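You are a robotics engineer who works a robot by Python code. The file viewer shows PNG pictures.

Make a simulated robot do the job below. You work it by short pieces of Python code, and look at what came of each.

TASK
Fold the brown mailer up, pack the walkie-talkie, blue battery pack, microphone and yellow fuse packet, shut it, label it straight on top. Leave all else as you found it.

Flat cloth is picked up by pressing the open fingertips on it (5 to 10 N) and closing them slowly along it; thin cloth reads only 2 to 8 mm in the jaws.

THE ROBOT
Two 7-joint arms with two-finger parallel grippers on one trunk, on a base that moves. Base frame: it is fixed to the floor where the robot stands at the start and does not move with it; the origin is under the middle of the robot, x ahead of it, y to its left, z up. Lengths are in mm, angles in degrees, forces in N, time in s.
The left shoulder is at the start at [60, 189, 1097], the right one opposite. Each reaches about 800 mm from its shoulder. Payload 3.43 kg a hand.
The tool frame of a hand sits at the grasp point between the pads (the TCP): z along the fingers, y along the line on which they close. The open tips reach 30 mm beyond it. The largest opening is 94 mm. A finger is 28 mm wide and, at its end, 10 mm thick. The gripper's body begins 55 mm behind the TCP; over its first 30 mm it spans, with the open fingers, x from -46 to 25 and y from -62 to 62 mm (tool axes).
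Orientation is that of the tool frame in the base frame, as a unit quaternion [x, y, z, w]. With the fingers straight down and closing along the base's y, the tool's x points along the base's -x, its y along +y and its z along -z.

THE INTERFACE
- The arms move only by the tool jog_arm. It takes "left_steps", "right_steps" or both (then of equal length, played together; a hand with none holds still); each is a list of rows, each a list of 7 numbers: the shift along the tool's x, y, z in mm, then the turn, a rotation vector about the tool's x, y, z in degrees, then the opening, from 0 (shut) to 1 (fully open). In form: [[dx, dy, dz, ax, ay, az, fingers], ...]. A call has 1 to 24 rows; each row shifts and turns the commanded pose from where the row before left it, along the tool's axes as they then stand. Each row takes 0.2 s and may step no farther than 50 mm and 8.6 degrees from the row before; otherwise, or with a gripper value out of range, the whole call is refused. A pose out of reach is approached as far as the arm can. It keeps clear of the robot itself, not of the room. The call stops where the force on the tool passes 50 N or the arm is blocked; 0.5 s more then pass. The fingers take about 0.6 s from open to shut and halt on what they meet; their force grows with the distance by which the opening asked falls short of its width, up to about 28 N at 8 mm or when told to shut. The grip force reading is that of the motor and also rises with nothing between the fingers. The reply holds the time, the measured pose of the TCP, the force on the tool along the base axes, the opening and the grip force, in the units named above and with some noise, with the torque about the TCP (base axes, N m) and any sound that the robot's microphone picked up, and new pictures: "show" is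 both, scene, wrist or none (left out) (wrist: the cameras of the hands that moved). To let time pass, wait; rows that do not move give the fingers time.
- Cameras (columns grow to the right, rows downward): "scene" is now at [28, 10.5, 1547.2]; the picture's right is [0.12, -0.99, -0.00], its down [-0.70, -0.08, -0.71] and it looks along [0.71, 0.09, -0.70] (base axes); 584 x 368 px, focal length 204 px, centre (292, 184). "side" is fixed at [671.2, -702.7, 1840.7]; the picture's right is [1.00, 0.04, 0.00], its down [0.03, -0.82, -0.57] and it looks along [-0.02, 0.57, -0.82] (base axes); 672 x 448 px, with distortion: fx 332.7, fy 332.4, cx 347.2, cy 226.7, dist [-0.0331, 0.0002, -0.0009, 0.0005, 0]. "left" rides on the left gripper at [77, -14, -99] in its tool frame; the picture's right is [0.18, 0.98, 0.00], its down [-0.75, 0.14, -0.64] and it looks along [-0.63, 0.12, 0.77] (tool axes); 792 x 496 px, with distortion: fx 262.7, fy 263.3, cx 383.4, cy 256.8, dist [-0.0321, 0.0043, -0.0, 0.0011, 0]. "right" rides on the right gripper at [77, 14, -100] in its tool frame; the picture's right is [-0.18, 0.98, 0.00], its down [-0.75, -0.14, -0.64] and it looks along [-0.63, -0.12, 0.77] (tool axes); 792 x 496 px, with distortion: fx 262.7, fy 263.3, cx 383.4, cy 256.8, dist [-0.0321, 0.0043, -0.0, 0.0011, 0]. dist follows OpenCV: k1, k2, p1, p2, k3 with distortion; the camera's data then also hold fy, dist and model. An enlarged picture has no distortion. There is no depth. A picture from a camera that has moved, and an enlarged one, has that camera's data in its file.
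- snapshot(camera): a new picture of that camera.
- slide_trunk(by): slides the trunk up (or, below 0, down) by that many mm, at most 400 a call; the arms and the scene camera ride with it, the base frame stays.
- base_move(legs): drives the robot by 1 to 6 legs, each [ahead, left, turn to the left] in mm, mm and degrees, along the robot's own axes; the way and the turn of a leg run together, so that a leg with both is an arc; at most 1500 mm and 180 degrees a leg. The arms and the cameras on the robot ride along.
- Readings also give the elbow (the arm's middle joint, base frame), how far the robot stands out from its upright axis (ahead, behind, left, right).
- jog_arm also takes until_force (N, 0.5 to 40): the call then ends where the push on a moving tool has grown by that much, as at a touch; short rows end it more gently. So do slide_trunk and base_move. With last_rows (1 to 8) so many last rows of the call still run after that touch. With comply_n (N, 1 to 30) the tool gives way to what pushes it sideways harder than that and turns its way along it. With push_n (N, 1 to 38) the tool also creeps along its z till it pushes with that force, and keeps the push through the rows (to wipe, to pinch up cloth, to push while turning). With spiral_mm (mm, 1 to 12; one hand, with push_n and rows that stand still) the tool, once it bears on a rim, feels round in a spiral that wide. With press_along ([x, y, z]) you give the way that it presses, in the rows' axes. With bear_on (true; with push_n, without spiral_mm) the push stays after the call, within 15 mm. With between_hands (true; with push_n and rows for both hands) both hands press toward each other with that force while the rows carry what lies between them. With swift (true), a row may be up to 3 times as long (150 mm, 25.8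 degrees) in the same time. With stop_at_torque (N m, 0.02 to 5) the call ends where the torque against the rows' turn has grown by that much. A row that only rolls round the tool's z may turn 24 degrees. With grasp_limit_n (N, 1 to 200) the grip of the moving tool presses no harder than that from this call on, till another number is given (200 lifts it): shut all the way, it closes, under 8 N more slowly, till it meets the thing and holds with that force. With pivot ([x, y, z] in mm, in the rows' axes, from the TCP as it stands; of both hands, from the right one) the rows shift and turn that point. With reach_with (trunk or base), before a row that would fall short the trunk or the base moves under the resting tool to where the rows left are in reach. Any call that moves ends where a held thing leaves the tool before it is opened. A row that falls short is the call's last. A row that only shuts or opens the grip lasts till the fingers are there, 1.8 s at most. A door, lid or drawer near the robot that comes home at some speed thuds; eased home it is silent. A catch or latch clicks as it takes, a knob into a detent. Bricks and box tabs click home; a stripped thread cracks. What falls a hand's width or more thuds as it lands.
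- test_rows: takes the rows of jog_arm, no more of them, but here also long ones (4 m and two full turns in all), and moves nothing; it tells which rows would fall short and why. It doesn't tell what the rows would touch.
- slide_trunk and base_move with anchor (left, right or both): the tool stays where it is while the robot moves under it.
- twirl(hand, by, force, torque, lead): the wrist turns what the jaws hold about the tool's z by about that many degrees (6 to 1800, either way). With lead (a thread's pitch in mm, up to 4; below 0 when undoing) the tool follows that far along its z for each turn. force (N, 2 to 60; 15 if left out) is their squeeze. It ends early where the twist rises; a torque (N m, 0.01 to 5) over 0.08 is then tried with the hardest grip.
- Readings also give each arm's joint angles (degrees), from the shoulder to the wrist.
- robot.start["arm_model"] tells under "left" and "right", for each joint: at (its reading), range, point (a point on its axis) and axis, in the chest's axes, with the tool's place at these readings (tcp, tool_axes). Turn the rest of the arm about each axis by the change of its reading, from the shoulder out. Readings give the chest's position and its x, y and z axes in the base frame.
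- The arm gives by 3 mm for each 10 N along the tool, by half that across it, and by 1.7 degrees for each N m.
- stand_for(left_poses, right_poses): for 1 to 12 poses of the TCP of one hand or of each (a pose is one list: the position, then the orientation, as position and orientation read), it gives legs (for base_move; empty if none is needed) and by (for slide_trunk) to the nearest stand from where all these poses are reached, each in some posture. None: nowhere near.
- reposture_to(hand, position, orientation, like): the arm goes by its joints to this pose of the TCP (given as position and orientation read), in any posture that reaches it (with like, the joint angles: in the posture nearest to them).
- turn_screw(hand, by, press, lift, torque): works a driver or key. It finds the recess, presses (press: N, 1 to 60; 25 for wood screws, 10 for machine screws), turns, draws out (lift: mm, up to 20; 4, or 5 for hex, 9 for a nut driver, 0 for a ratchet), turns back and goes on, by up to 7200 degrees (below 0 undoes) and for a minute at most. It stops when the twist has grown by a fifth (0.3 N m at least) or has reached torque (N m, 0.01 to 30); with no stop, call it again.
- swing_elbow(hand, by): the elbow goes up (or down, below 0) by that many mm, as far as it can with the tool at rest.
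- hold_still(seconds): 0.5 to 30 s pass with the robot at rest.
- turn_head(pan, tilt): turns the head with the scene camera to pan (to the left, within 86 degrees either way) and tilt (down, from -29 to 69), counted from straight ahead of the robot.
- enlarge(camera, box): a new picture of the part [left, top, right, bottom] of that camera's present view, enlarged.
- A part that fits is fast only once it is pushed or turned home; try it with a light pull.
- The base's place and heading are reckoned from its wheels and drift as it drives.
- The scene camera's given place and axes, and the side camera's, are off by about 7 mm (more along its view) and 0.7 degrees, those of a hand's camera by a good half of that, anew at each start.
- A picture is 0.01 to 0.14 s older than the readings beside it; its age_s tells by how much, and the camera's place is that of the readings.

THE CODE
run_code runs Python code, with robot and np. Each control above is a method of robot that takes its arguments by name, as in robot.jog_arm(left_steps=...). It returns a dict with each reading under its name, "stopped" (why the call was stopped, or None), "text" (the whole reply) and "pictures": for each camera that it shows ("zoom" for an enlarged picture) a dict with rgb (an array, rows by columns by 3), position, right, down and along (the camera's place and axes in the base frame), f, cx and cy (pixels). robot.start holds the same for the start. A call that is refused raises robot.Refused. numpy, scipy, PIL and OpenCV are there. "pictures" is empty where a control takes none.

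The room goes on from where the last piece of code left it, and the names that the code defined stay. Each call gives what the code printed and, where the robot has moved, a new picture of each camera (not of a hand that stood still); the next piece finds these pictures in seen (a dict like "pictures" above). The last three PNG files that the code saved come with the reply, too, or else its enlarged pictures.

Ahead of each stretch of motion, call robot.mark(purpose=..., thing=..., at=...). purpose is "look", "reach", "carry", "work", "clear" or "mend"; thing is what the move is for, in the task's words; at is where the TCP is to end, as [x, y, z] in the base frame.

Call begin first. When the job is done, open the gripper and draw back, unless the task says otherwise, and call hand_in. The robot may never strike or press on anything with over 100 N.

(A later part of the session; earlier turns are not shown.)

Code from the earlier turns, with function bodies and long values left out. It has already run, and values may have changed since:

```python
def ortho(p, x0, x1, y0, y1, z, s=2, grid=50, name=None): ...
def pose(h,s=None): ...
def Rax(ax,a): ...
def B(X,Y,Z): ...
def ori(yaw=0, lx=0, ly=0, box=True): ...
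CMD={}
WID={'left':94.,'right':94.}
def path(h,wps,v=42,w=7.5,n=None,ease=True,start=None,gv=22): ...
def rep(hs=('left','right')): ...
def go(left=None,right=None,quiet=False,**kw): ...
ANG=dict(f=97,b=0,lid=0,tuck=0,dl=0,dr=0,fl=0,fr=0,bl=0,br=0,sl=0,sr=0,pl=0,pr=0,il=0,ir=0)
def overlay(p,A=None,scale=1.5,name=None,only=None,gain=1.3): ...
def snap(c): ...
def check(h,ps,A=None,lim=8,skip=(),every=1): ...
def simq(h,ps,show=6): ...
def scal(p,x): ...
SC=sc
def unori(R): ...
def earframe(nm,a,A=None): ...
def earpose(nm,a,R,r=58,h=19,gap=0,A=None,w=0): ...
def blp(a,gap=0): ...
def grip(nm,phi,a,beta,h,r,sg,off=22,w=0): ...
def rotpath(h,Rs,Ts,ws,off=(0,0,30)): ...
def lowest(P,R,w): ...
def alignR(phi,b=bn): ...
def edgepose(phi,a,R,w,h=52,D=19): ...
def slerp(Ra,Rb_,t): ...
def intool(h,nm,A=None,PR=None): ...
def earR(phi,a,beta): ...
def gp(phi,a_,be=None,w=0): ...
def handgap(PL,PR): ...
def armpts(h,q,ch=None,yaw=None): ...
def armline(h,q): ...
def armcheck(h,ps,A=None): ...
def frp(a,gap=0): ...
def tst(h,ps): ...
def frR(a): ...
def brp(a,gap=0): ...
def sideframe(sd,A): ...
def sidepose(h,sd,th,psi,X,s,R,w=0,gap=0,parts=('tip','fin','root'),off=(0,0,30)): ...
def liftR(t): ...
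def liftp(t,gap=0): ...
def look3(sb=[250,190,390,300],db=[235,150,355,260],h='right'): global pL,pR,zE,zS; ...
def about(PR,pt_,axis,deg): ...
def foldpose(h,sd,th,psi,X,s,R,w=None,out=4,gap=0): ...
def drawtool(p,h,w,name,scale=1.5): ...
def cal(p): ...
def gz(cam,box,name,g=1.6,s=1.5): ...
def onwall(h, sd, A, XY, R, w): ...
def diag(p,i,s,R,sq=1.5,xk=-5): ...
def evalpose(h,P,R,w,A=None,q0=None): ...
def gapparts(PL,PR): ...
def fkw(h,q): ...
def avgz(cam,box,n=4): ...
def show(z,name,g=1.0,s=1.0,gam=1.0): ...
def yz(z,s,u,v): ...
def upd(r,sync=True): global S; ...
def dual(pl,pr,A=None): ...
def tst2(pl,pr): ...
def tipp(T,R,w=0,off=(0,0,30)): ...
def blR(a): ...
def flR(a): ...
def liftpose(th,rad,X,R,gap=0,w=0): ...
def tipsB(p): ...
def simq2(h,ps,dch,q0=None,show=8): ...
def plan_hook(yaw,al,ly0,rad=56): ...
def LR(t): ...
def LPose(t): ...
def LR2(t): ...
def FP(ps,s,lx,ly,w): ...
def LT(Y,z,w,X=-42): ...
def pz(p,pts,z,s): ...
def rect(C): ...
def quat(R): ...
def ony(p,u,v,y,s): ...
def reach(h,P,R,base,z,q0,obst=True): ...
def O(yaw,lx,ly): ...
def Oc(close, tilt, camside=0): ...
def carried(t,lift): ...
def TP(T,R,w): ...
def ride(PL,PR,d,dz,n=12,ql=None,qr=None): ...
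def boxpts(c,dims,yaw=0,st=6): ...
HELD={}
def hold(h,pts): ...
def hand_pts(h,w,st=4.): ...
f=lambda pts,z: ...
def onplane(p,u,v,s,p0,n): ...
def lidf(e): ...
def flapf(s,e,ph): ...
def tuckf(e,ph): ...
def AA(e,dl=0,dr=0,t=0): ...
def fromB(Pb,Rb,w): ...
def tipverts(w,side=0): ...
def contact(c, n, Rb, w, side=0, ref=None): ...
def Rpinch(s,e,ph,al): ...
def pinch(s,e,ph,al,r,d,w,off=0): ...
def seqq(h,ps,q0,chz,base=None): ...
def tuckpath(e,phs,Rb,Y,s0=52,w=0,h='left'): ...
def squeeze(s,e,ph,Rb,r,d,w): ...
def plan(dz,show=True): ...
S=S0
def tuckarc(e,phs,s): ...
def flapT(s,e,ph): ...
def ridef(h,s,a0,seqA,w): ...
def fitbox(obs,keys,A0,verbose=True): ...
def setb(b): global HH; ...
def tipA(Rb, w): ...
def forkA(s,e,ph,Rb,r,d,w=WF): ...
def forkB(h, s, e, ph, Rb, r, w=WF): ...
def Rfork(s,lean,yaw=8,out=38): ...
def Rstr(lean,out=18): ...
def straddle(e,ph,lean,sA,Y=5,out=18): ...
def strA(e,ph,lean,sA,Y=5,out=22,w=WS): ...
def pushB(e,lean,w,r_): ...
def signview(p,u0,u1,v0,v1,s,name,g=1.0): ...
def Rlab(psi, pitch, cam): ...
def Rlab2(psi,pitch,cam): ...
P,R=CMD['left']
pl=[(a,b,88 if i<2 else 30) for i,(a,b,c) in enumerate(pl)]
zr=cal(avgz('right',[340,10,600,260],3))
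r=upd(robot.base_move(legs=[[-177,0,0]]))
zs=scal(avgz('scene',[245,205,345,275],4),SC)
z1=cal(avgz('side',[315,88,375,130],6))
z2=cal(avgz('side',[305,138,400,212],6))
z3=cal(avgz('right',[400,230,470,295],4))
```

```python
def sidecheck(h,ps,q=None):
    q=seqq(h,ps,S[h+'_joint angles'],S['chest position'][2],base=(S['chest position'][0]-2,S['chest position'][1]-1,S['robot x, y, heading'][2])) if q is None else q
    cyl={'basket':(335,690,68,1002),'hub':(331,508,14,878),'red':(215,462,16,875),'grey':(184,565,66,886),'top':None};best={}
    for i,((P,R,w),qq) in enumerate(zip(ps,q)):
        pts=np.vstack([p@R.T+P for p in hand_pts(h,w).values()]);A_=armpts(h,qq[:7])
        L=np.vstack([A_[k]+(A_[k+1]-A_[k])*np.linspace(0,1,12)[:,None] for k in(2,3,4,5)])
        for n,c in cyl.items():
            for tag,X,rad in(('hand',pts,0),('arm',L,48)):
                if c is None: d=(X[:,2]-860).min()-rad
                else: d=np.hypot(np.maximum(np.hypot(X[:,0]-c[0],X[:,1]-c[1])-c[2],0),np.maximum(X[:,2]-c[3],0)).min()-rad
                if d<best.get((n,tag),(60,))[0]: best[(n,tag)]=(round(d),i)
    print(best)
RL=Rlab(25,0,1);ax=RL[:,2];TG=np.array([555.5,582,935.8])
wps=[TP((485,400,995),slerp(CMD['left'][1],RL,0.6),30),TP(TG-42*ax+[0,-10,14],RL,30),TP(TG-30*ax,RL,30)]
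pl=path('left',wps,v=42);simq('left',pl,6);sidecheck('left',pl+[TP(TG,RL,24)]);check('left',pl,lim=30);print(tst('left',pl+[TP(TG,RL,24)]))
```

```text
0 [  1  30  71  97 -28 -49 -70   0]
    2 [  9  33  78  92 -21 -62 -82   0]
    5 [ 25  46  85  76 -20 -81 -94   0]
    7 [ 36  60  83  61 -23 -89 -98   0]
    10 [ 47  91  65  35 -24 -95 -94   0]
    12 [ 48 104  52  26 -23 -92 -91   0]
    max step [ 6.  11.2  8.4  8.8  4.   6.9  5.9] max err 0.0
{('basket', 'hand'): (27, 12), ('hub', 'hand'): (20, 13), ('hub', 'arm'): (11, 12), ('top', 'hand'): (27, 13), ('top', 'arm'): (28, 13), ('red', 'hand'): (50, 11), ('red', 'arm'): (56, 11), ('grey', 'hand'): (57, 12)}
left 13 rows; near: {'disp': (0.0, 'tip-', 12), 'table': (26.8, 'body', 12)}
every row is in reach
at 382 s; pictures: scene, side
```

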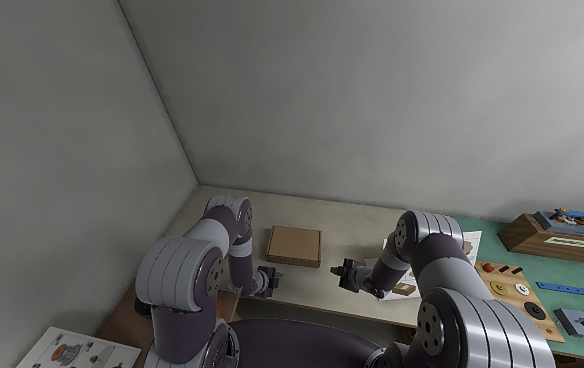

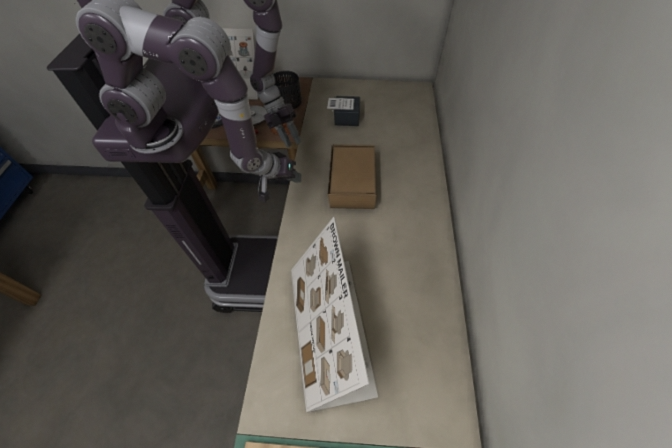

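```python
RL=Rlab(27,0,1);ax=RL[:,2];TG=np.array([555,582,935.8])
wps=[TP((485,400,998),slerp(CMD['left'][1],RL,0.6),30),TP(TG-42*ax+[0,-10,18],RL,30),TP(TG-30*ax+[0,0,2],RL,30)]
pl=path('left',wps,v=42);sidecheck('left',pl+[TP(TG,RL,24)])
robot.mark(purpose='reach',thing='label',at=TP(TG,RL,0)[0].round().tolist())
r=go(left=pl);print(S['chest position'])
zl=cal(avgz('left',[230,60,560,300],3));show(zl,'zl.png',1.8,1.6)
z1=cal(avgz('side',[255,75,375,155],4));show(z1,'z1.png',1.7,2)
z3=cal(avgz('right',[400,225,510,310],4));show(z3,'z3.png',1.5,1.6)
```

```text
{('basket', 'hand'): (32, 12), ('hub', 'hand'): (21, 13), ('hub', 'arm'): (14, 13), ('top', 'hand'): (27, 13), ('red', 'hand'): (55, 12), ('top', 'arm'): (28, 13), ('red', 'arm'): (60, 12)}
left tcp [503.3 551.6 939.3] tipsB [-130.8  382.3   79.4] err [ 1.8 -3.2  1.5] [-0.1  0.2  0. ] F [0.2, -0.4, 0.6] T [0.01, 0.02, 0.01] w 30.3 g 0.1 q [ 45 101  56  26 -18 -93 -91]
t 385.3 stopped: None {"left joints allow a turn about the tool's z of": [80.0, -260.0], 'stops so far': '2, the hardest at 67 N'}
[115.0, 123.3, 1403.9]
at 385 s; pictures: scene, left, side, zl.png, z1.png, z3.png
```

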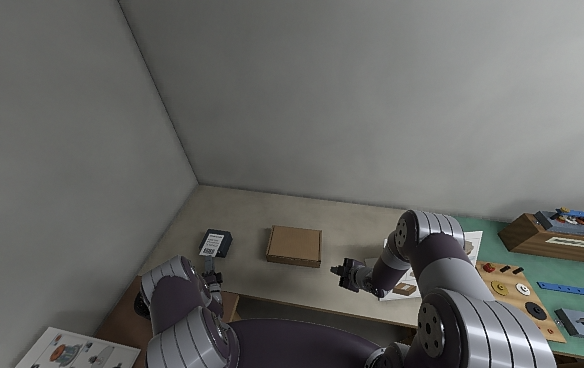

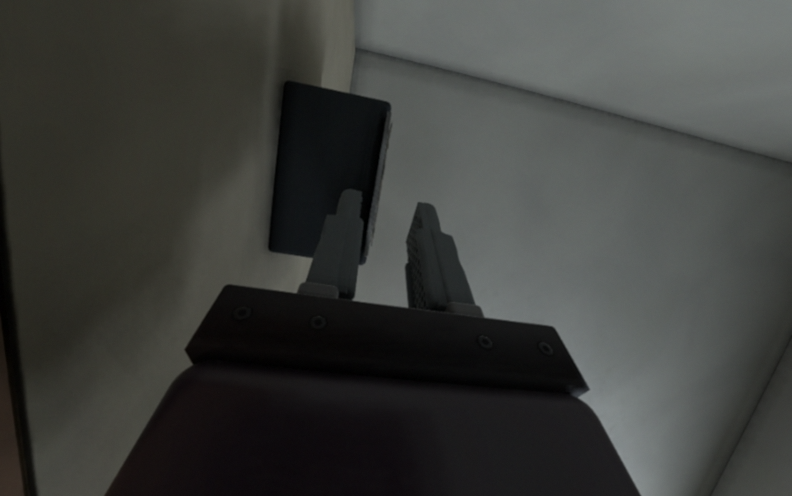

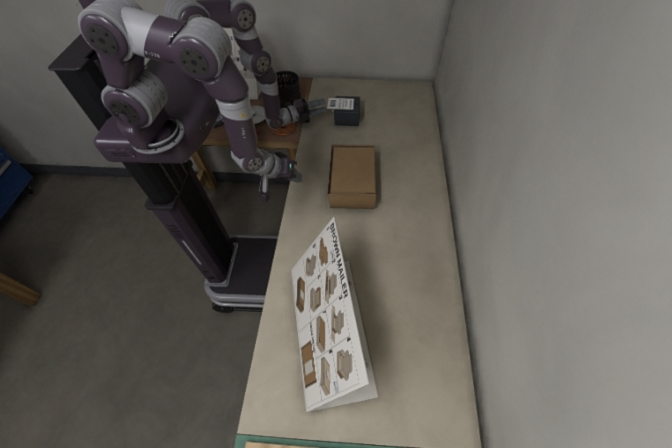

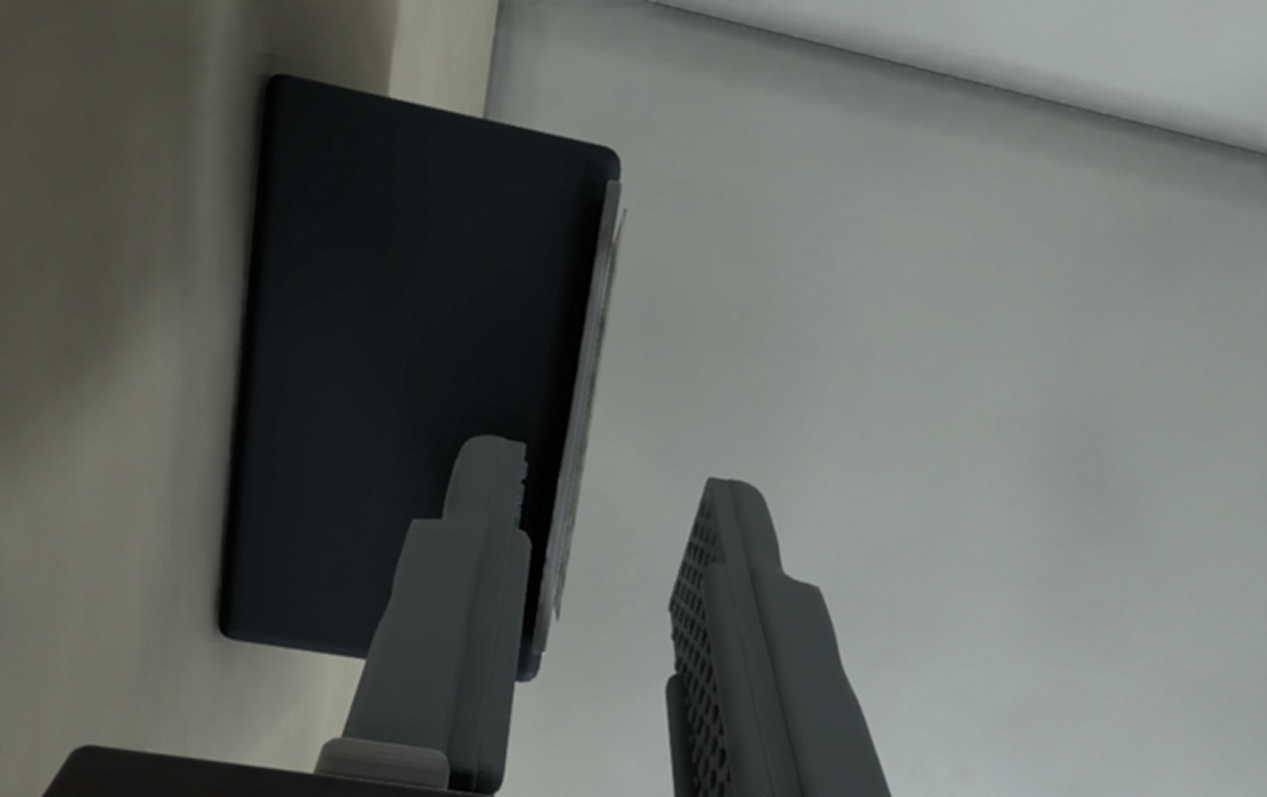

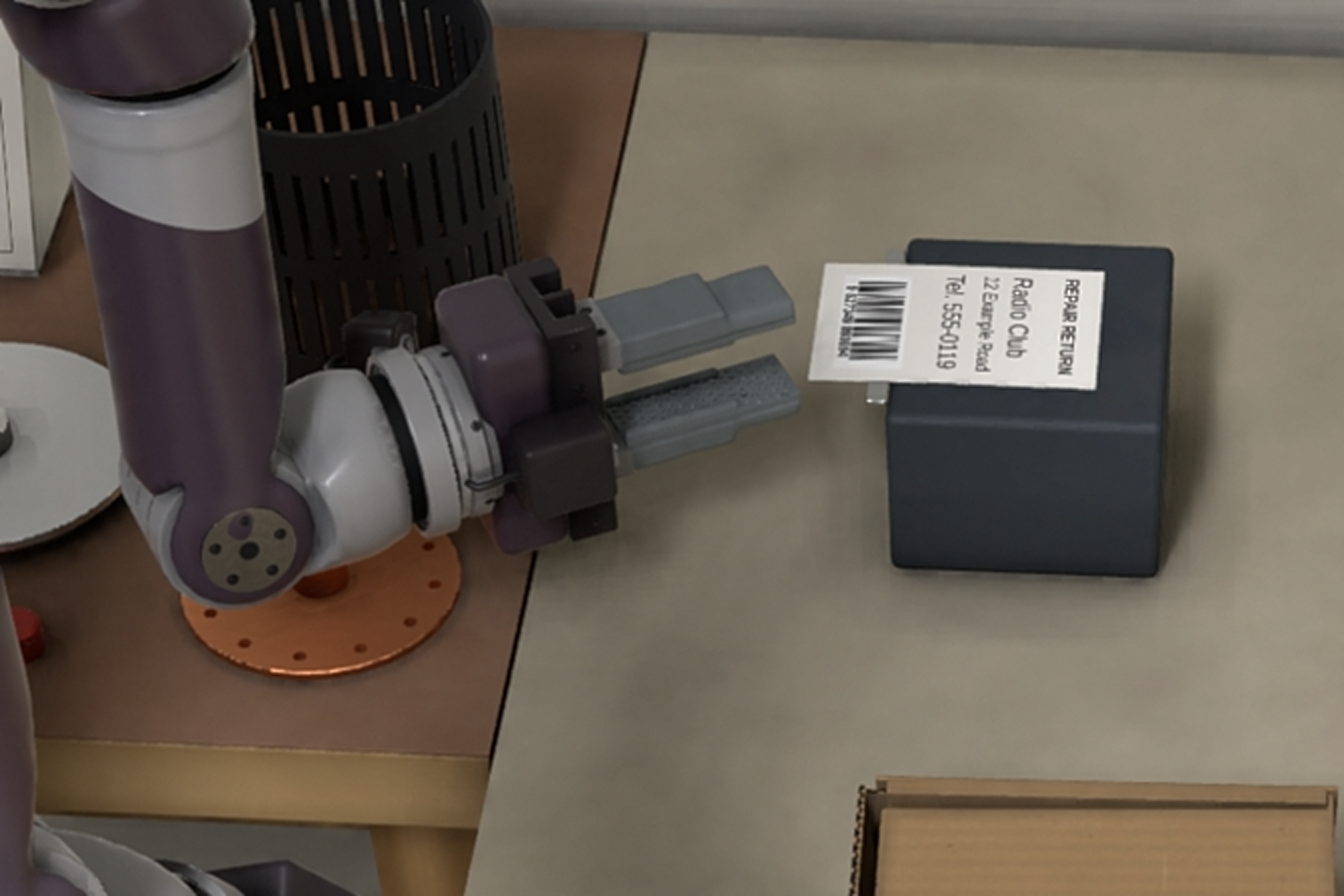

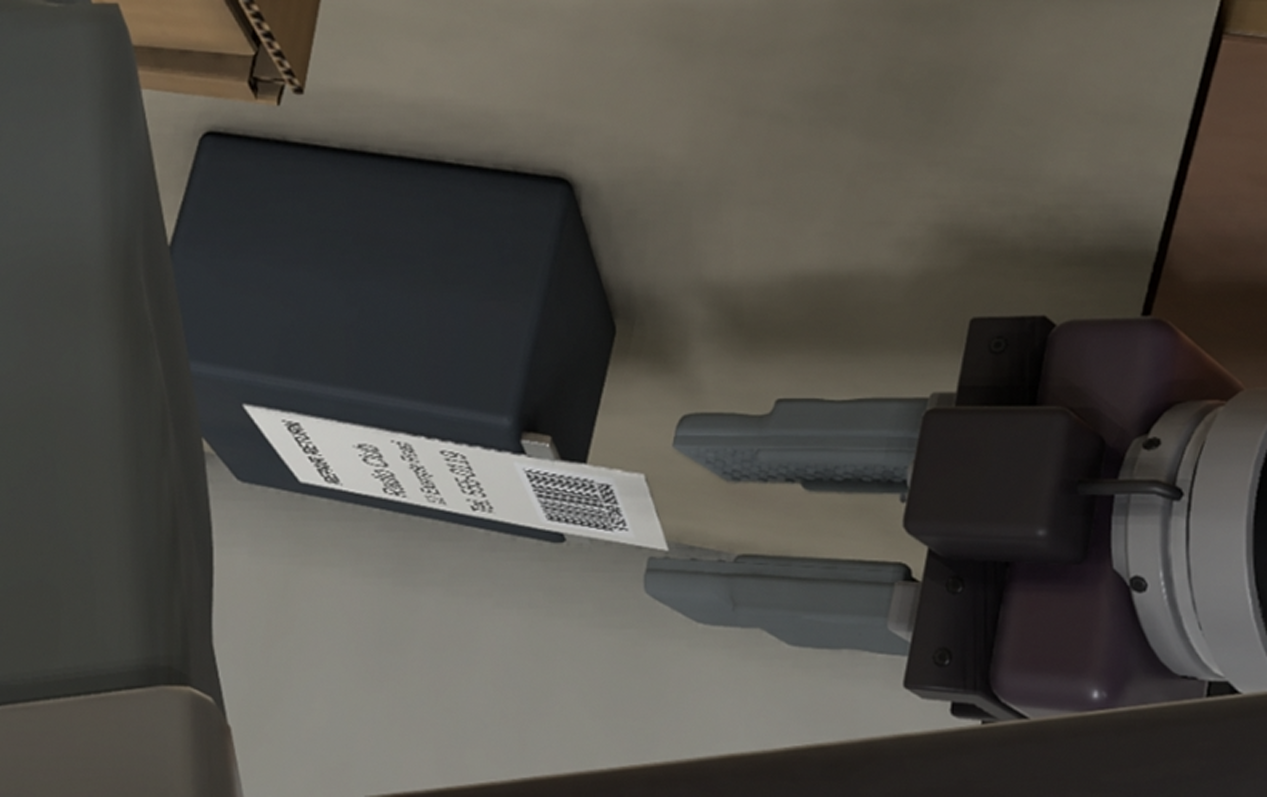

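```python
P,R=pose('left')
tipc=np.array([P+R@np.array([x,-15.15,30]) for x in(14,-14)]);print('FK lower tip corners',tipc.round(1))
ts=pz(z1,[(772,355),(800,392)],tipc[0,2],2);print('side sees',ts.round(1));dlt=(tipc-ts).mean(0);print('offset',dlt.round(1))
for z in(933,935.5): print(z,(pz(z1,[(824,263),(809,379),(1097,390),(1105,271),(868,401)],z,2)+dlt).round(1).tolist())
for X in(539,542): print(X,[onplane(zl,u,v,1.6,(X,0,0),np.array([1.,0,0])).round(1).tolist() for u,v in[(626,207),(557,621)]],[onplane(zl,u,v,1.6,(X+24,0,0),np.array([1.,0,0])).round(1).tolist() for u,v in[(620,182),(607,181),(545,653)]])
zs=scal(avgz('scene',[190,220,245,275],4),SC);ortho(zs,480,700,500,660,935,s=5,grid=20,name='o1.png')
```

```text
FK lower tip corners [[523.6 577.7 924.1]
 [536.3 552.7 924.1]]
side sees [[516.6 580.4 924.1]
 [529.7 556.6 924.1]]
offset [ 6.8 -3.3  0. ]
933 [[541.5, 626.7, 933.0], [540.9, 549.5, 933.0], [656.1, 546.8, 933.0], [657.2, 625.7, 933.0], [565.4, 536.3, 933.0]]
935.5 [[541.9, 623.0, 935.5], [541.3, 546.0, 935.5], [656.2, 543.4, 935.5], [657.3, 622.0, 935.5], [565.7, 532.9, 935.5]]
539 [[539.0, 619.6, 934.4], [539.0, 546.8, 933.7]] [[563.0, 630.3, 933.9], [563.0, 630.0, 931.4], [563.0, 534.8, 933.5]]
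542 [[542.0, 620.4, 934.6], [542.0, 546.2, 933.9]] [[566.0, 631.2, 934.1], [566.0, 630.9, 931.5], [566.0, 534.1, 933.7]]
at 385 s; pictures: o1.png
```

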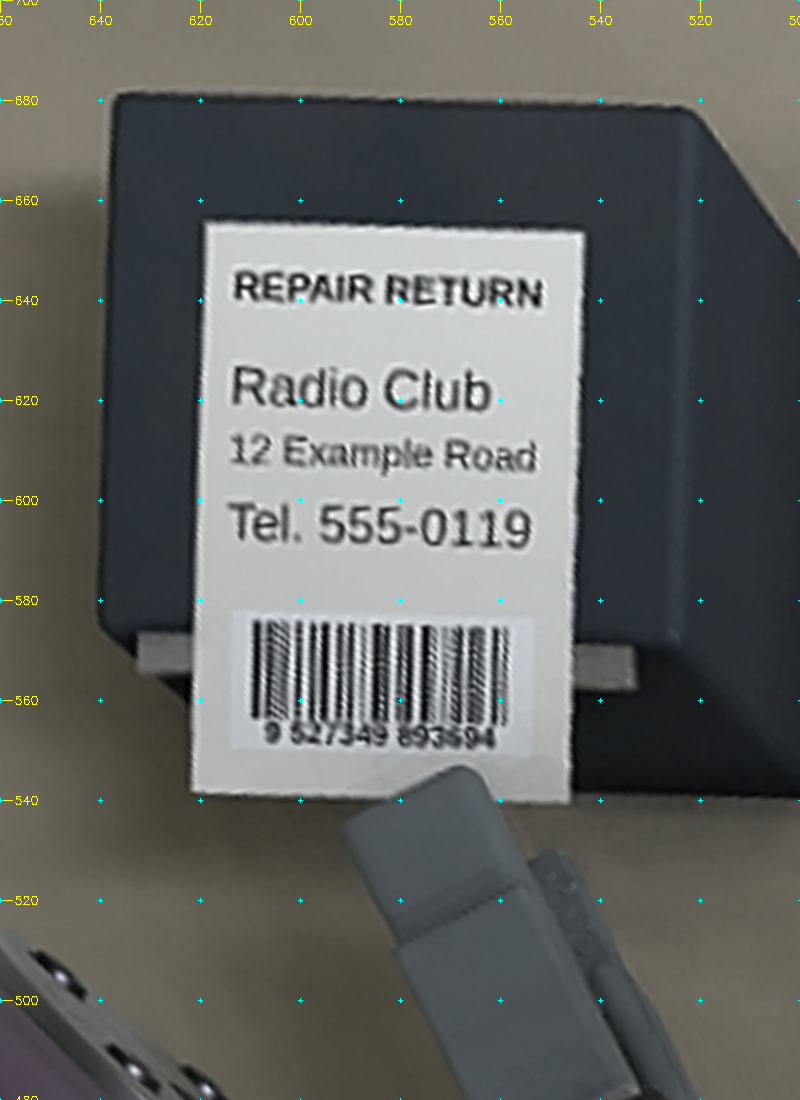

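```python
import inspect
rep('LR') if False else None
print(CMD, WID)
print(RL, ax, TG)
```

```text
{'left': (array([501.5, 554.8, 937.8]), array([[-0.5,  0. ,  0.9],
       [ 0.9,  0. ,  0.5],
       [ 0. ,  1. ,  0. ]])), 'right': (array([ 482. ,    2. , 1084.7]), array([[ 0. , -0.9,  0.4],
       [-0.9,  0.2,  0.4],
       [-0.5, -0.4, -0.8]]))} {'left': np.float64(30.0), 'right': 0}
[[-0.5  0.   0.9]
 [ 0.9 -0.   0.5]
 [ 0.   1.   0. ]] [0.9 0.5 0. ] [555.  582.  935.8]
at 385 s; pictures: none, as the robot has not moved
```

```python
np.set_printoptions(precision=2,suppress=True)
pl=snap('left'); show(pl,'l0.png',1.2,1.5)
z=avgz('side',[290,70,400,150],4); show(z,'s0.png',1.4,1.0)
z2=avgz('left',[250,130,520,330],3); show(z2,'l1.png',1.2,1.0)
print(pl['rgb'].shape,z['rgb'].shape,z2['rgb'].shape)
rep()
```

```text
(496, 792, 3) (448, 672, 3) (498, 792, 3)
left tcp [503.3 551.6 939.3] tipsB [-130.77  382.31   79.41] err [ 1.76 -3.16  1.5 ] [-0.1   0.15  0.  ] F [0.2, -0.4, 0.6] T [0.01, 0.02, 0.01] w 30.3 g 0.1 q [ 45 101  56  26 -18 -93 -91]
right tcp [ 483.2    2.4 1084.2] tipsB [-167.81 -167.53  200.41] err [ 1.2  0.4 -0.5] [0. 0. 0.] F [-0.8, -0.7, 0.2] T [0.0, 0.02, -0.01] w 0.0 g 21.9 q [  5  15  75  93 -48 -39 -42]
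t 385.3 stopped: None {"left joints allow a turn about the tool's z of": [80.0, -260.0], 'stops so far': '2, the hardest at 67 N'}
at 385 s; pictures: l0.png, s0.png, l1.png
```

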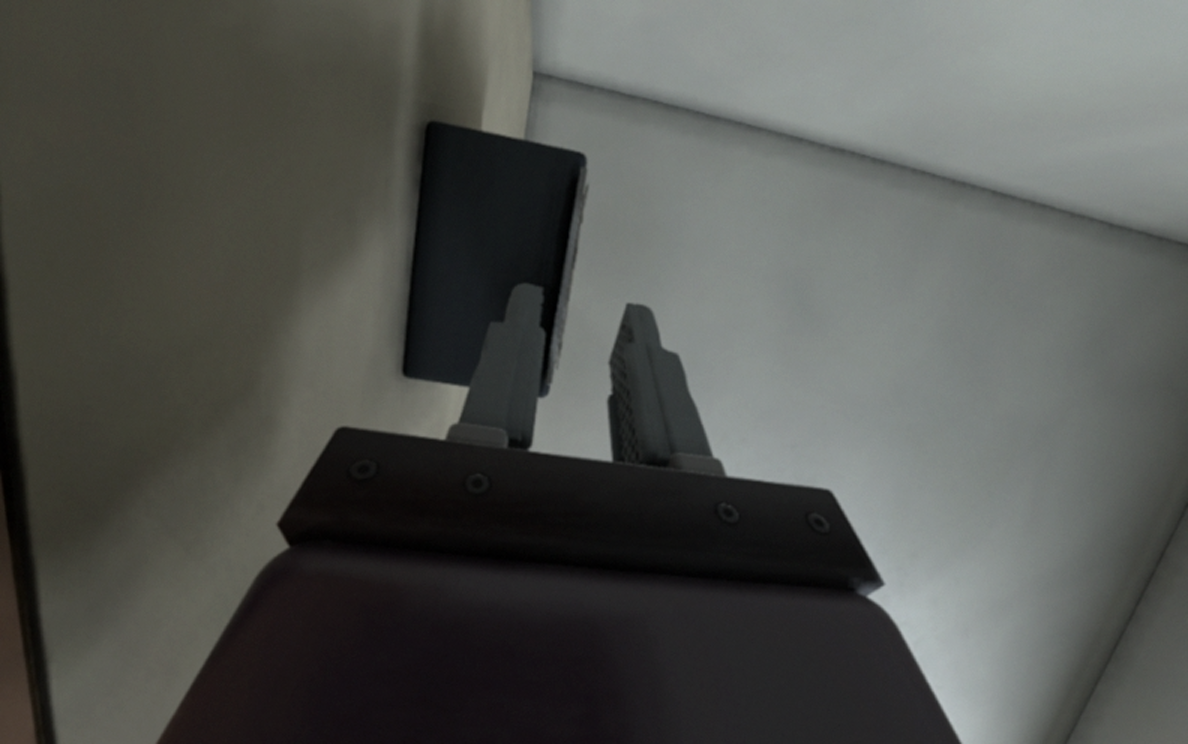

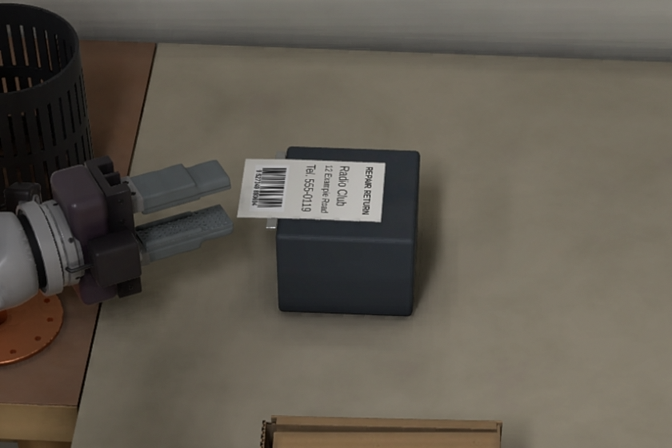

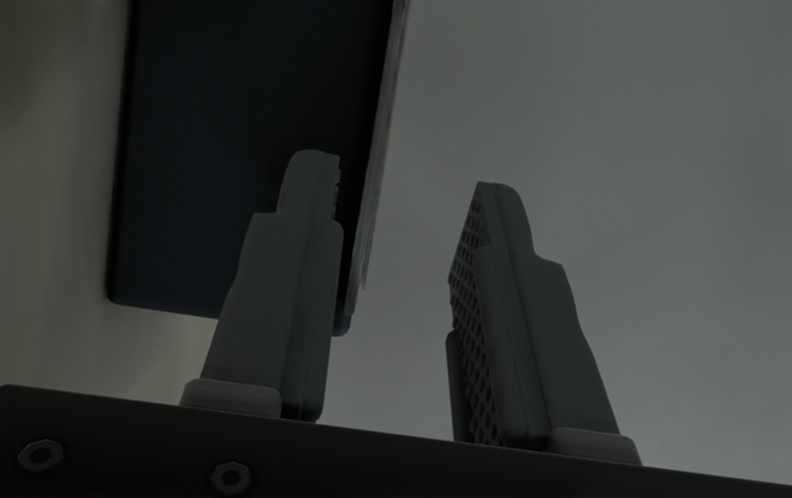

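```python
errL=pose('left')[0]-CMD['left'][0]
TG=np.array([555,582,934.3])
ps=path('left',[TP(TG-errL,RL,16)],v=8)
print(len(ps),tst('left',ps)); sidecheck('left',ps)
robot.mark(purpose='reach',thing='label',at=list(map(float,ps[-1][0])))
r=go(left=ps,until_force=4)
P,R=pose('left');print('tips',P+30*R[:,2])
z=avgz('side',[305,85,375,130],4); show(z,'s0.png',1.4,1.3)
z2=avgz('left',[280,130,500,330],3); show(z2,'l1.png',2.0,1.0)
```

```text
6 every row is in reach
{('basket', 'hand'): (28, 5), ('hub', 'hand'): (17, 5), ('hub', 'arm'): (10, 5), ('red', 'hand'): (56, 0), ('top', 'hand'): (24, 5), ('top', 'arm'): (25, 5)}
left tcp [526.3 571.1 932.8] tipsB [-107.68  401.71   73.07] err [-0.21 -0.44  0.  ] [-0.28 -0.3   0.04] F [0.6, 0.2, 0.6] T [0.0, 0.0, 0.02] w 15.9 g 0.0 q [ 44 106  48  23 -17 -88 -89]
t 387.2 stopped: None {"left joints allow a turn about the tool's z of": [80.0, -260.0], 'stops so far': '2, the hardest at 67 N'}
tips [553.02 584.74 932.87]
at 387 s; pictures: scene, left, side, s0.png, l1.png
```

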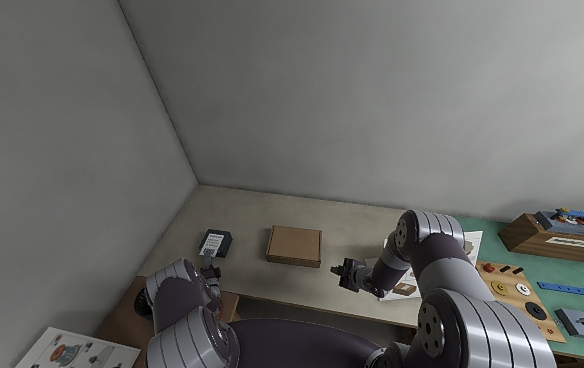

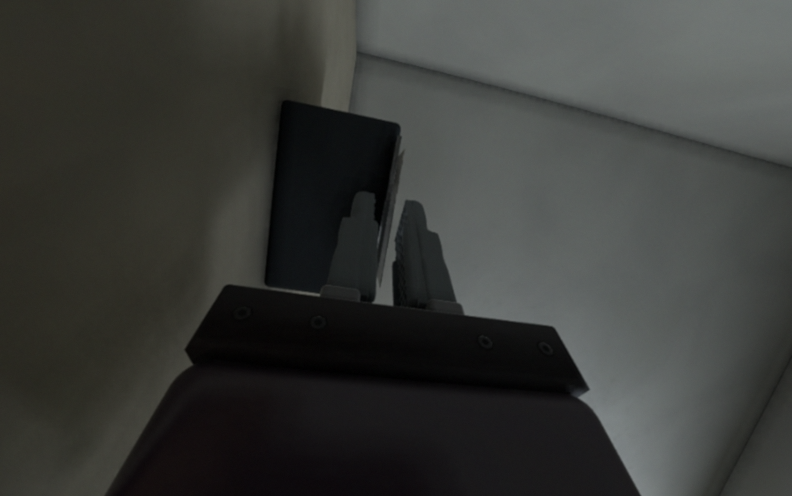

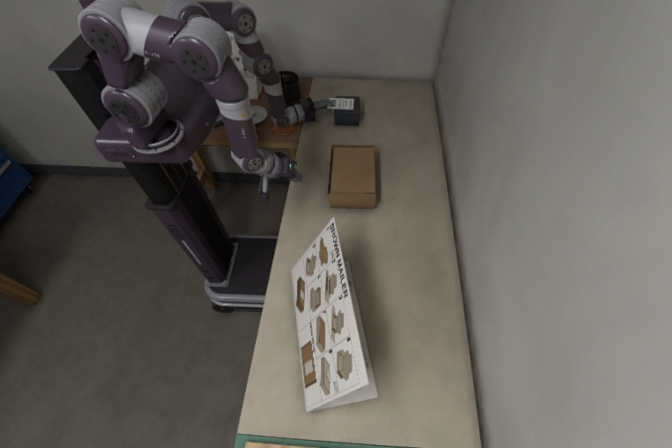

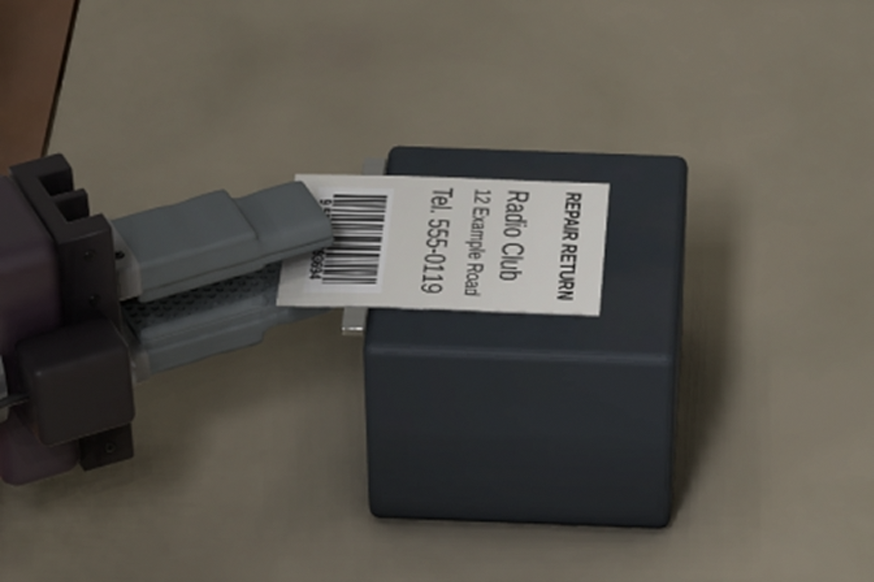

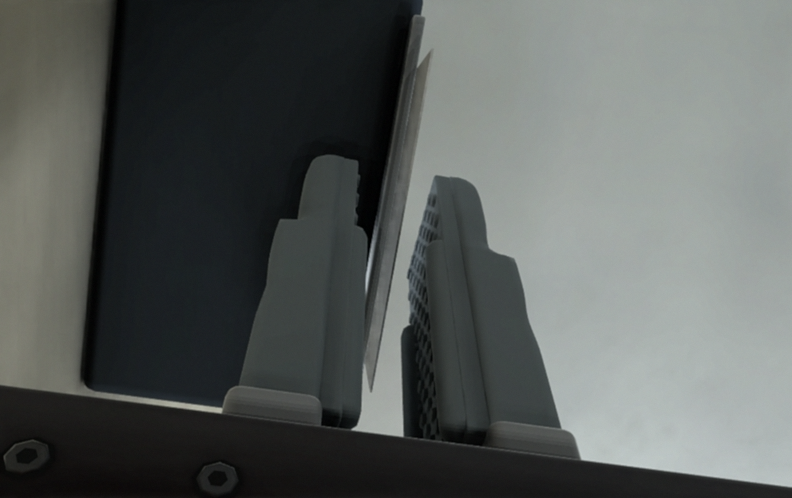

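```python
c2=cal(z2)
for uv in[(371,392),(433,49)]:
    print(uv,onplane(c2,*uv,1.0,[541.4,0,0],np.array([1.,0,0])))
for uv in[(425,17),(413,15)]:
    print('bar',uv,onplane(c2,*uv,1.0,[565,0,0],np.array([1.,0,0])))
cs=cal(z)
print(pz(cs,[(295,174),(277,306),(610,183),(600,316),(343,313),(342,332),(364,160)],934.2,1.3))
P,R=pose('left')
# upper finger tip top corners
print(pz(cs,[(303,181),(333,222)],932.9+8+9,1.3), P+R@np.array([14,17,30]),P+R@np.array([-14,17,30]))
```

```text
(371, 392) [541.4  547.74 933.51]
(433, 49) [541.4  621.57 934.12]
bar (425, 17) [565.   632.37 933.94]
bar (413, 15) [565.   632.29 931.1 ]
[[535.07 628.16 934.2 ]
 [534.17 550.24 934.2 ]
 [650.15 627.11 934.2 ]
 [648.72 548.92 934.2 ]
 [557.8  547.14 934.2 ]
 [558.13 536.35 934.2 ]
 [559.73 637.64 934.2 ]]
[[540.58 600.97 949.9 ]
 [552.9  577.25 949.9 ]] [546.56 597.29 949.78] [559.29 572.36 949.97]
at 387 s; pictures: none, as the robot has not moved
```

```python
P0,R_=CMD['left']
P1=P0+np.array([1.6,0.8,1.1])
robot.mark(purpose='reach',thing='label',at=list(map(float,P1)))
ps=[(P0+(P1-P0)*0.6,R_,11),(P1,R_,6),(P1,R_,0),(P1,R_,0),(P1,R_,0)]
r=go(left=ps)
P,R=pose('left');print('tips',P+30*R[:,2])
z=avgz('side',[305,85,375,130],4); show(z,'s0.png',1.4,1.3)
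z2=avgz('left',[280,130,500,330],3); show(z2,'l1.png',2.0,1.0)
```

```text
left tcp [527.3 571.9 935.2] tipsB [-106.61  402.38   75.47] err [-0.81 -0.44  1.3 ] [-0.13 -0.21 -0.22] F [0.0, -0.4, 2.7] T [0.04, -0.12, -0.01] w 0.5 g 27.3 q [ 44 105  49  23 -18 -88 -89]
t 388.2 stopped: None {'left_mean force': [-0.31, -0.18, 1.79], 'right_mean force': [-0.17, 0.21, -0.28], "left joints allow a turn about the tool's z of": [80.0, -260.0], 'stops so far': '2, the hardest at 67 N'}
tips [554.08 585.42 935.27]
at 388 s; pictures: scene, left, side, s0.png, l1.png
```

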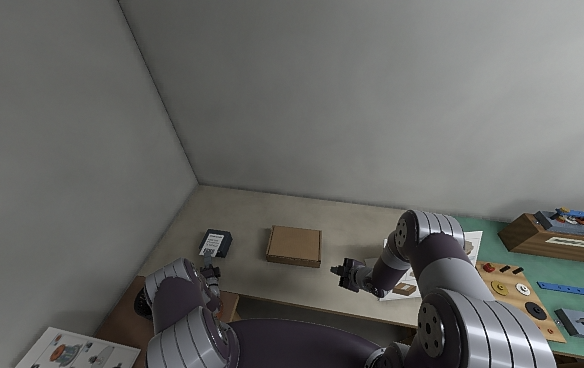

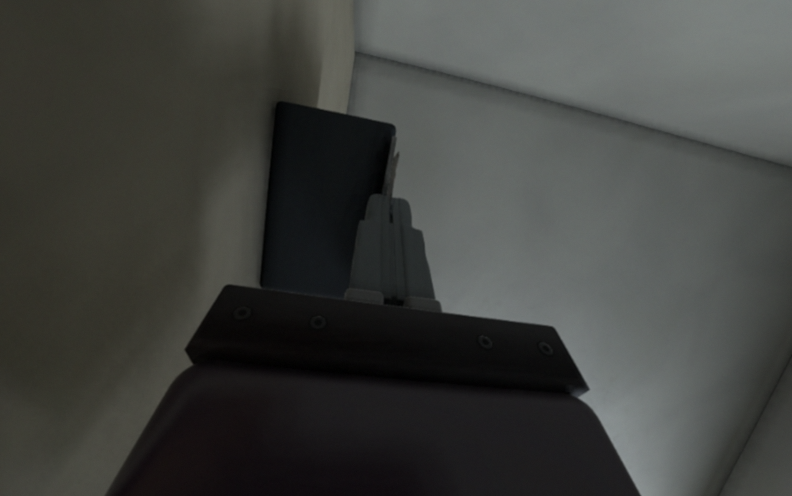

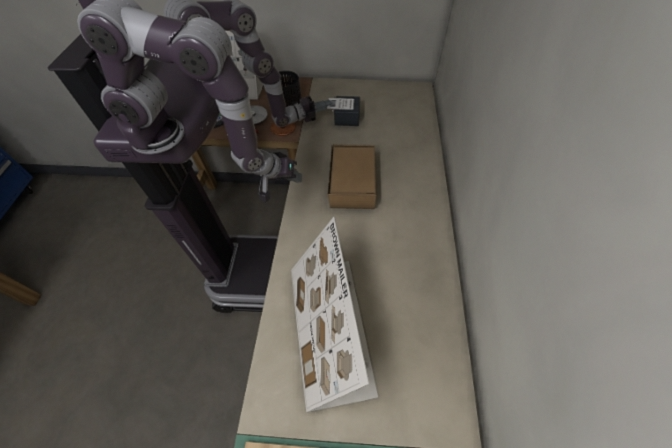

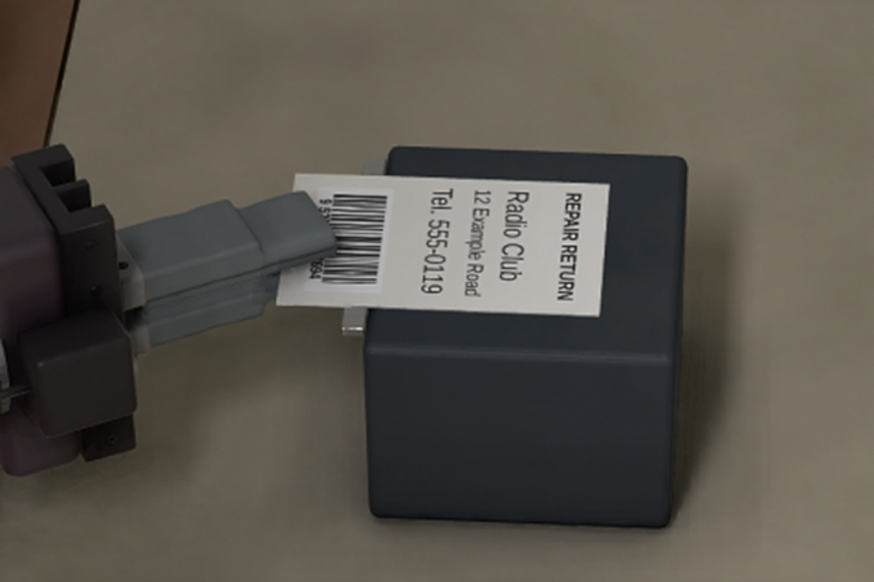

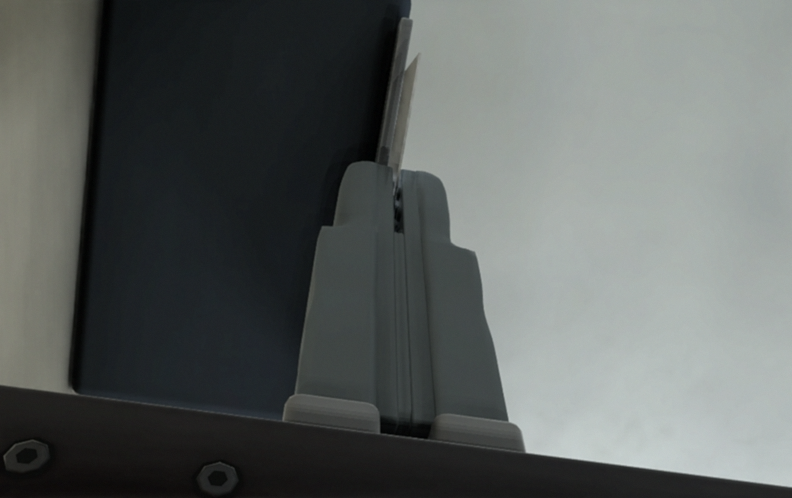

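```python
Pg,Rg=pose('left')
cs=cal(z)
LABW=pz(cs,[(295,174),(610,183),(600,316),(277,306)],934.5,1.3)+np.array([6.3,-4.3,0])
print(LABW)
LABH=(LABW-Pg)@Rg
print(LABH)
P0,R_=CMD['left']
ps=[(P0+np.array(d),R_,0) for d in[(-1,0,2),(-3,0,5),(-6,0,9),(-9,0,13),(-12,0,18),(-15,0,23)]]
robot.mark(purpose='work',thing='label',at=list(map(float,ps[-1][0])))
r=go(left=ps,until_force=9)
z=avgz('side',[305,80,375,125],4); show(z,'s0.png',1.4,1.3)
z2=avgz('left',[280,100,500,300],3); show(z2,'l1.png',2.0,1.0)
```

```text
[[541.41 623.42 934.5 ]
 [656.46 622.37 934.5 ]
 [655.03 544.2  934.5 ]
 [540.51 545.52 934.5 ]]
[[ 39.64  -0.64  35.81]
 [-13.13  -1.05 138.04]
 [-82.28  -1.22 101.55]
 [-29.5   -0.81  -0.09]]
left tcp [513.8 570.8 957.9] tipsB [-120.19  401.49   98.  ] err [ 0.69 -1.54  1.  ] [-0.36  0.03  0.07] F [0.4, 0.7, 0.9] T [0.01, 0.0, 0.0] w 0.5 g 27.8 q [ 47  96  57  28 -20 -91 -90]
t 389.8 stopped: None {"left joints allow a turn about the tool's z of": [80.0, -260.0], 'stops so far': '2, the hardest at 67 N'}
at 390 s; pictures: scene, left, side, s0.png, l1.png
```

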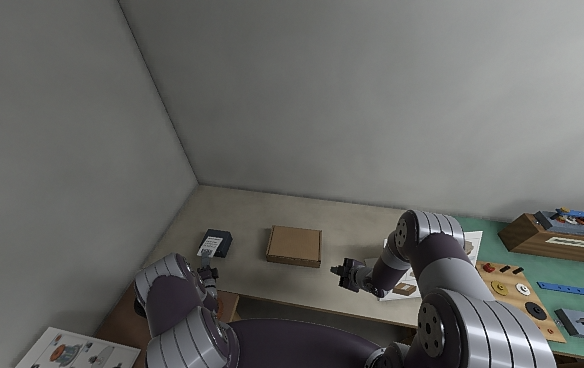

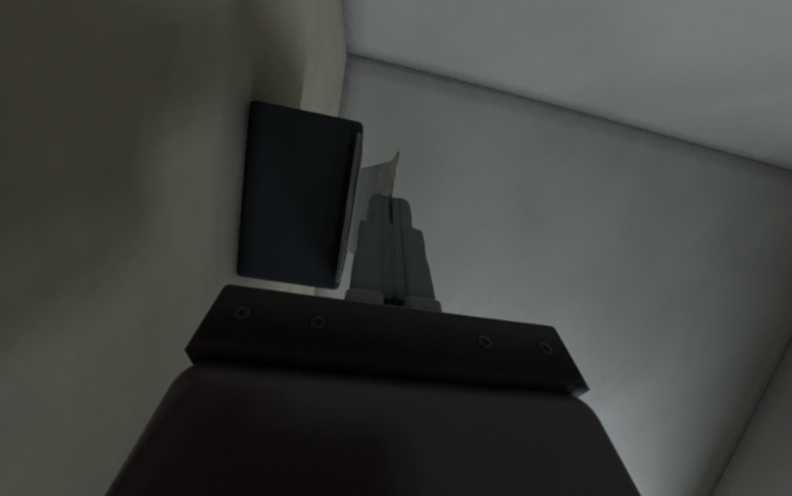

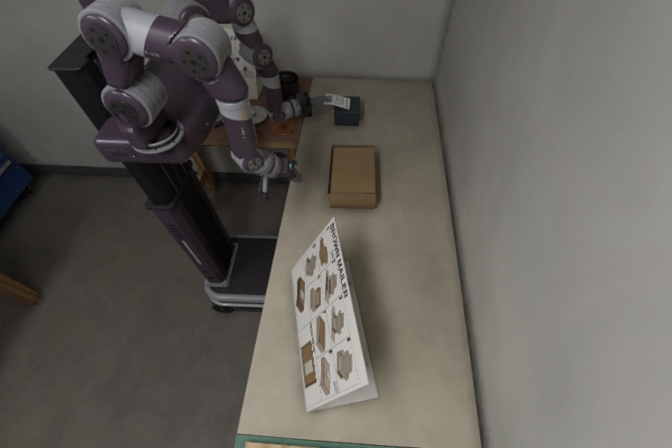

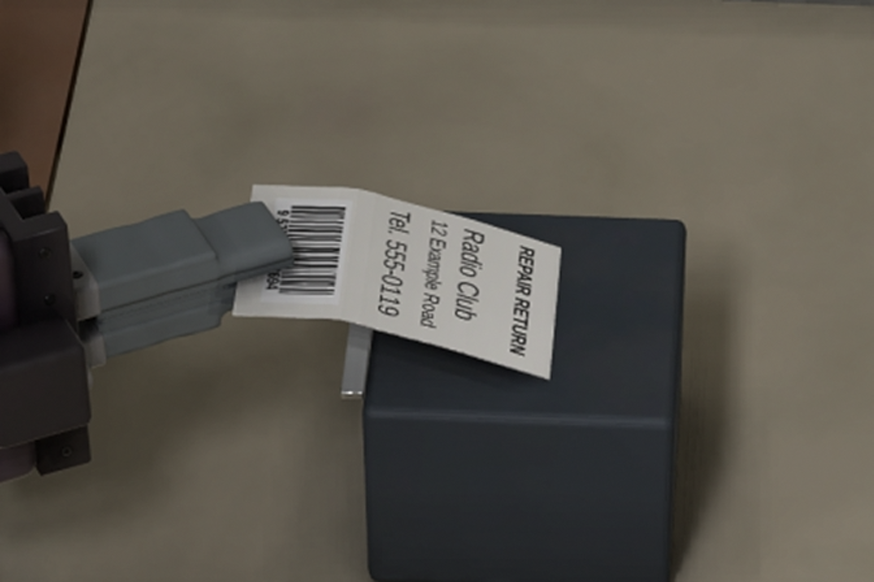

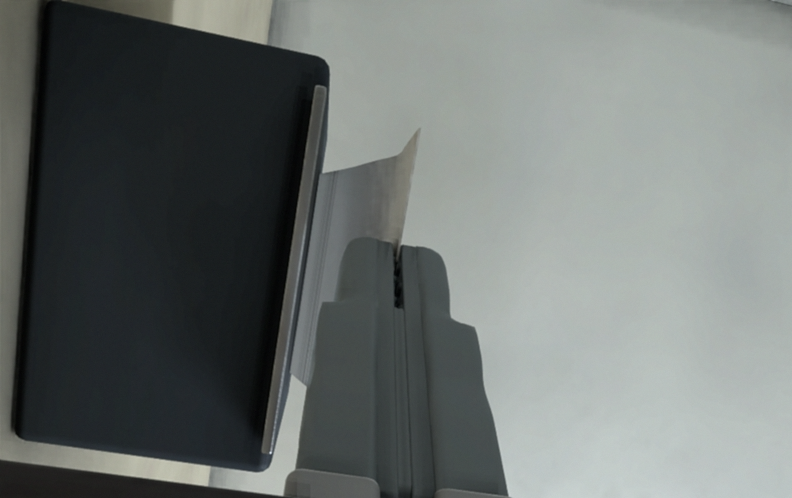

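```python
HELD['left']=None
RP=Rlab2(28,8,1)
Th=B(-44.3,-19.3,77.7+52)
wl=[TP([540,575,1000],RL,0),TP([555,420,1010],Rlab2(27.5,3,1),0),TP(Th,RP,0)]
pl_=path('left',wl,v=42)
print(len(pl_),tst('left',pl_));ql=simq('left',pl_,6)
pd=path('left',[TP(B(-44.3,-19.3,77.7+12.5),RP,0)],v=8,start=pl_[-1])
check('left',pl_+pd,lim=15)
armcheck('left',pl_+pd)
for yaw,lx,ly in[(90,-25,-28),(90,-10,-28),(90,0,-25),(90,0,-15),(90,-10,-10),(0,-10,-20),(45,-10,-20)]:
    RR=ori(yaw,lx,ly)
    pr_=path('right',[TP(B(20,-40,150),RR,0),TP(B(38,-20,100),RR,0),TP(B(38,-20,82),RR,0)],v=42)
    print((yaw,lx,ly),len(pr_),tst('right',pr_)); simq('right',pr_,2)
    dual([pd[-1]]*len(pr_),pr_)
```

```text
13 every row is in reach
    0 [ 46  91  60  31 -19 -92 -91   0]
    2 [ 35  80  71  39  -7 -98 -92   0]
    5 [ -4  75  75  43  32 -98 -85   0]
    7 [-25  76  70  41  53 -90 -87   0]
    10 [ -43   83   55   34   72  -81 -101    0]
    12 [ -47   89   46   29   78  -79 -109    0]
    max step [13.51  9.47  6.46  6.02 13.65  4.13  5.76] max err 0.0
left 20 rows; near: {'lid': (-0.5, 'fin-', 19), 'f': (2.5, 'fin-', 19), 'tuck': (2.5, 'fin-', 19)}
  arm to sign, lid, other arm; hand gap [226. 128.  75.  35.] [19 19 12 12]
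(90, -25, -28) 9 every row is in reach
    0 [  3  18  74  90 -47 -38 -40   0]
    8 [-17  79  26  50 -65 -19   2   0]
    max step [ 4.29 10.88  9.8   6.18  6.03  3.51  8.77] max err 0.0
  arms, hands, L-lid, R-lid, R-sign [ 67.  28. 128. 143. 172.] [2 8 2 8 3]
(90, -10, -28) 10 every row is in reach
    0 [  3  18  73  90 -48 -37 -39   0]
    9 [ -14   94    2   48 -126  -30   60    0]
    max step [ 3.51 10.63 12.94  8.54 18.66  3.81 21.12] max err 0.0
  arms, hands, L-lid, R-lid, R-sign [ 83.  36. 128. 158. 159.] [1 3 2 9 4]
(90, 0, -25) 10 right hand would fall short: row 10 (row 10: the arm would meet the robot's body; short by 11.0 mm and 0.0 degrees; the last pose is in reach with the
    0 [  3  19  72  90 -49 -36 -38   0]
    9 [ -14  115  -12   20 -150  -55   87    3]
    max step [ 3.57 15.12 14.97 17.4  21.96  9.79 24.46] max err 2.8
  arms, hands, L-lid, R-lid, R-sign [ 57.  36. 128. 167. 159.] [9 3 2 9 3]
(90, 0, -15) 10 right hand would fall short: row 9, 10 (row 9: joint 5 at its end (1 is at the shoulder); short by 4.0 mm and 0.0 degrees; the last pose is in reach w
    0 [  2  18  72  90 -48 -36 -39   0]
    9 [ -18  113  -12   20 -163  -55   98    6]
    max step [ 4.46 17.91 19.95 25.87 31.49 12.96 33.64] max err 5.5
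  arms, hands, L-lid, R-lid, R-sign [ 50.  36. 128. 182. 177.] [9 3 2 9 3]
(90, -10, -10) 10 right hand would fall short: row 8, 9 (row 8: joint 5 at its end (1 is at the shoulder); short by 8.0 mm and 0.0 degrees; another posture of the arm r
    0 [  2  18  73  90 -47 -36 -40   0]
    9 [ -21   99  -12   54 -163  -27   97    7]
    max step [ 5.12 16.23 24.85 12.06 47.57  8.89 49.25] max err 7.3
  arms, hands, L-lid, R-lid, R-sign [ 73.  35. 128. 180. 191.] [2 3 2 9 2]
(0, -10, -20) 16 every row is in reach
    0 [  4  17  74  92 -46 -38 -39   0]
    15 [ -17   99  -11   55 -142  -26  166    0]
    max step [ 3.15  8.01 11.81 10.24 18.7   3.73 26.53] max err 0.0
  arms, hands, L-lid, R-lid, R-sign [ 70.  34. 128. 171. 187.] [ 4  7  2 15  6]
(45, -10, -20) 10 every row is in reach
    0 [  2  18  73  91 -46 -37 -37   0]
    9 [ -17   97   -7   53 -142  -27  121    0]
    max step [ 4.57 13.12 18.8  10.56 31.2   5.58 39.76] max err 0.0
  arms, hands, L-lid, R-lid, R-sign [ 75.  36. 128. 171. 181.] [2 9 2 9 3]
at 390 s; pictures: scene, side
```

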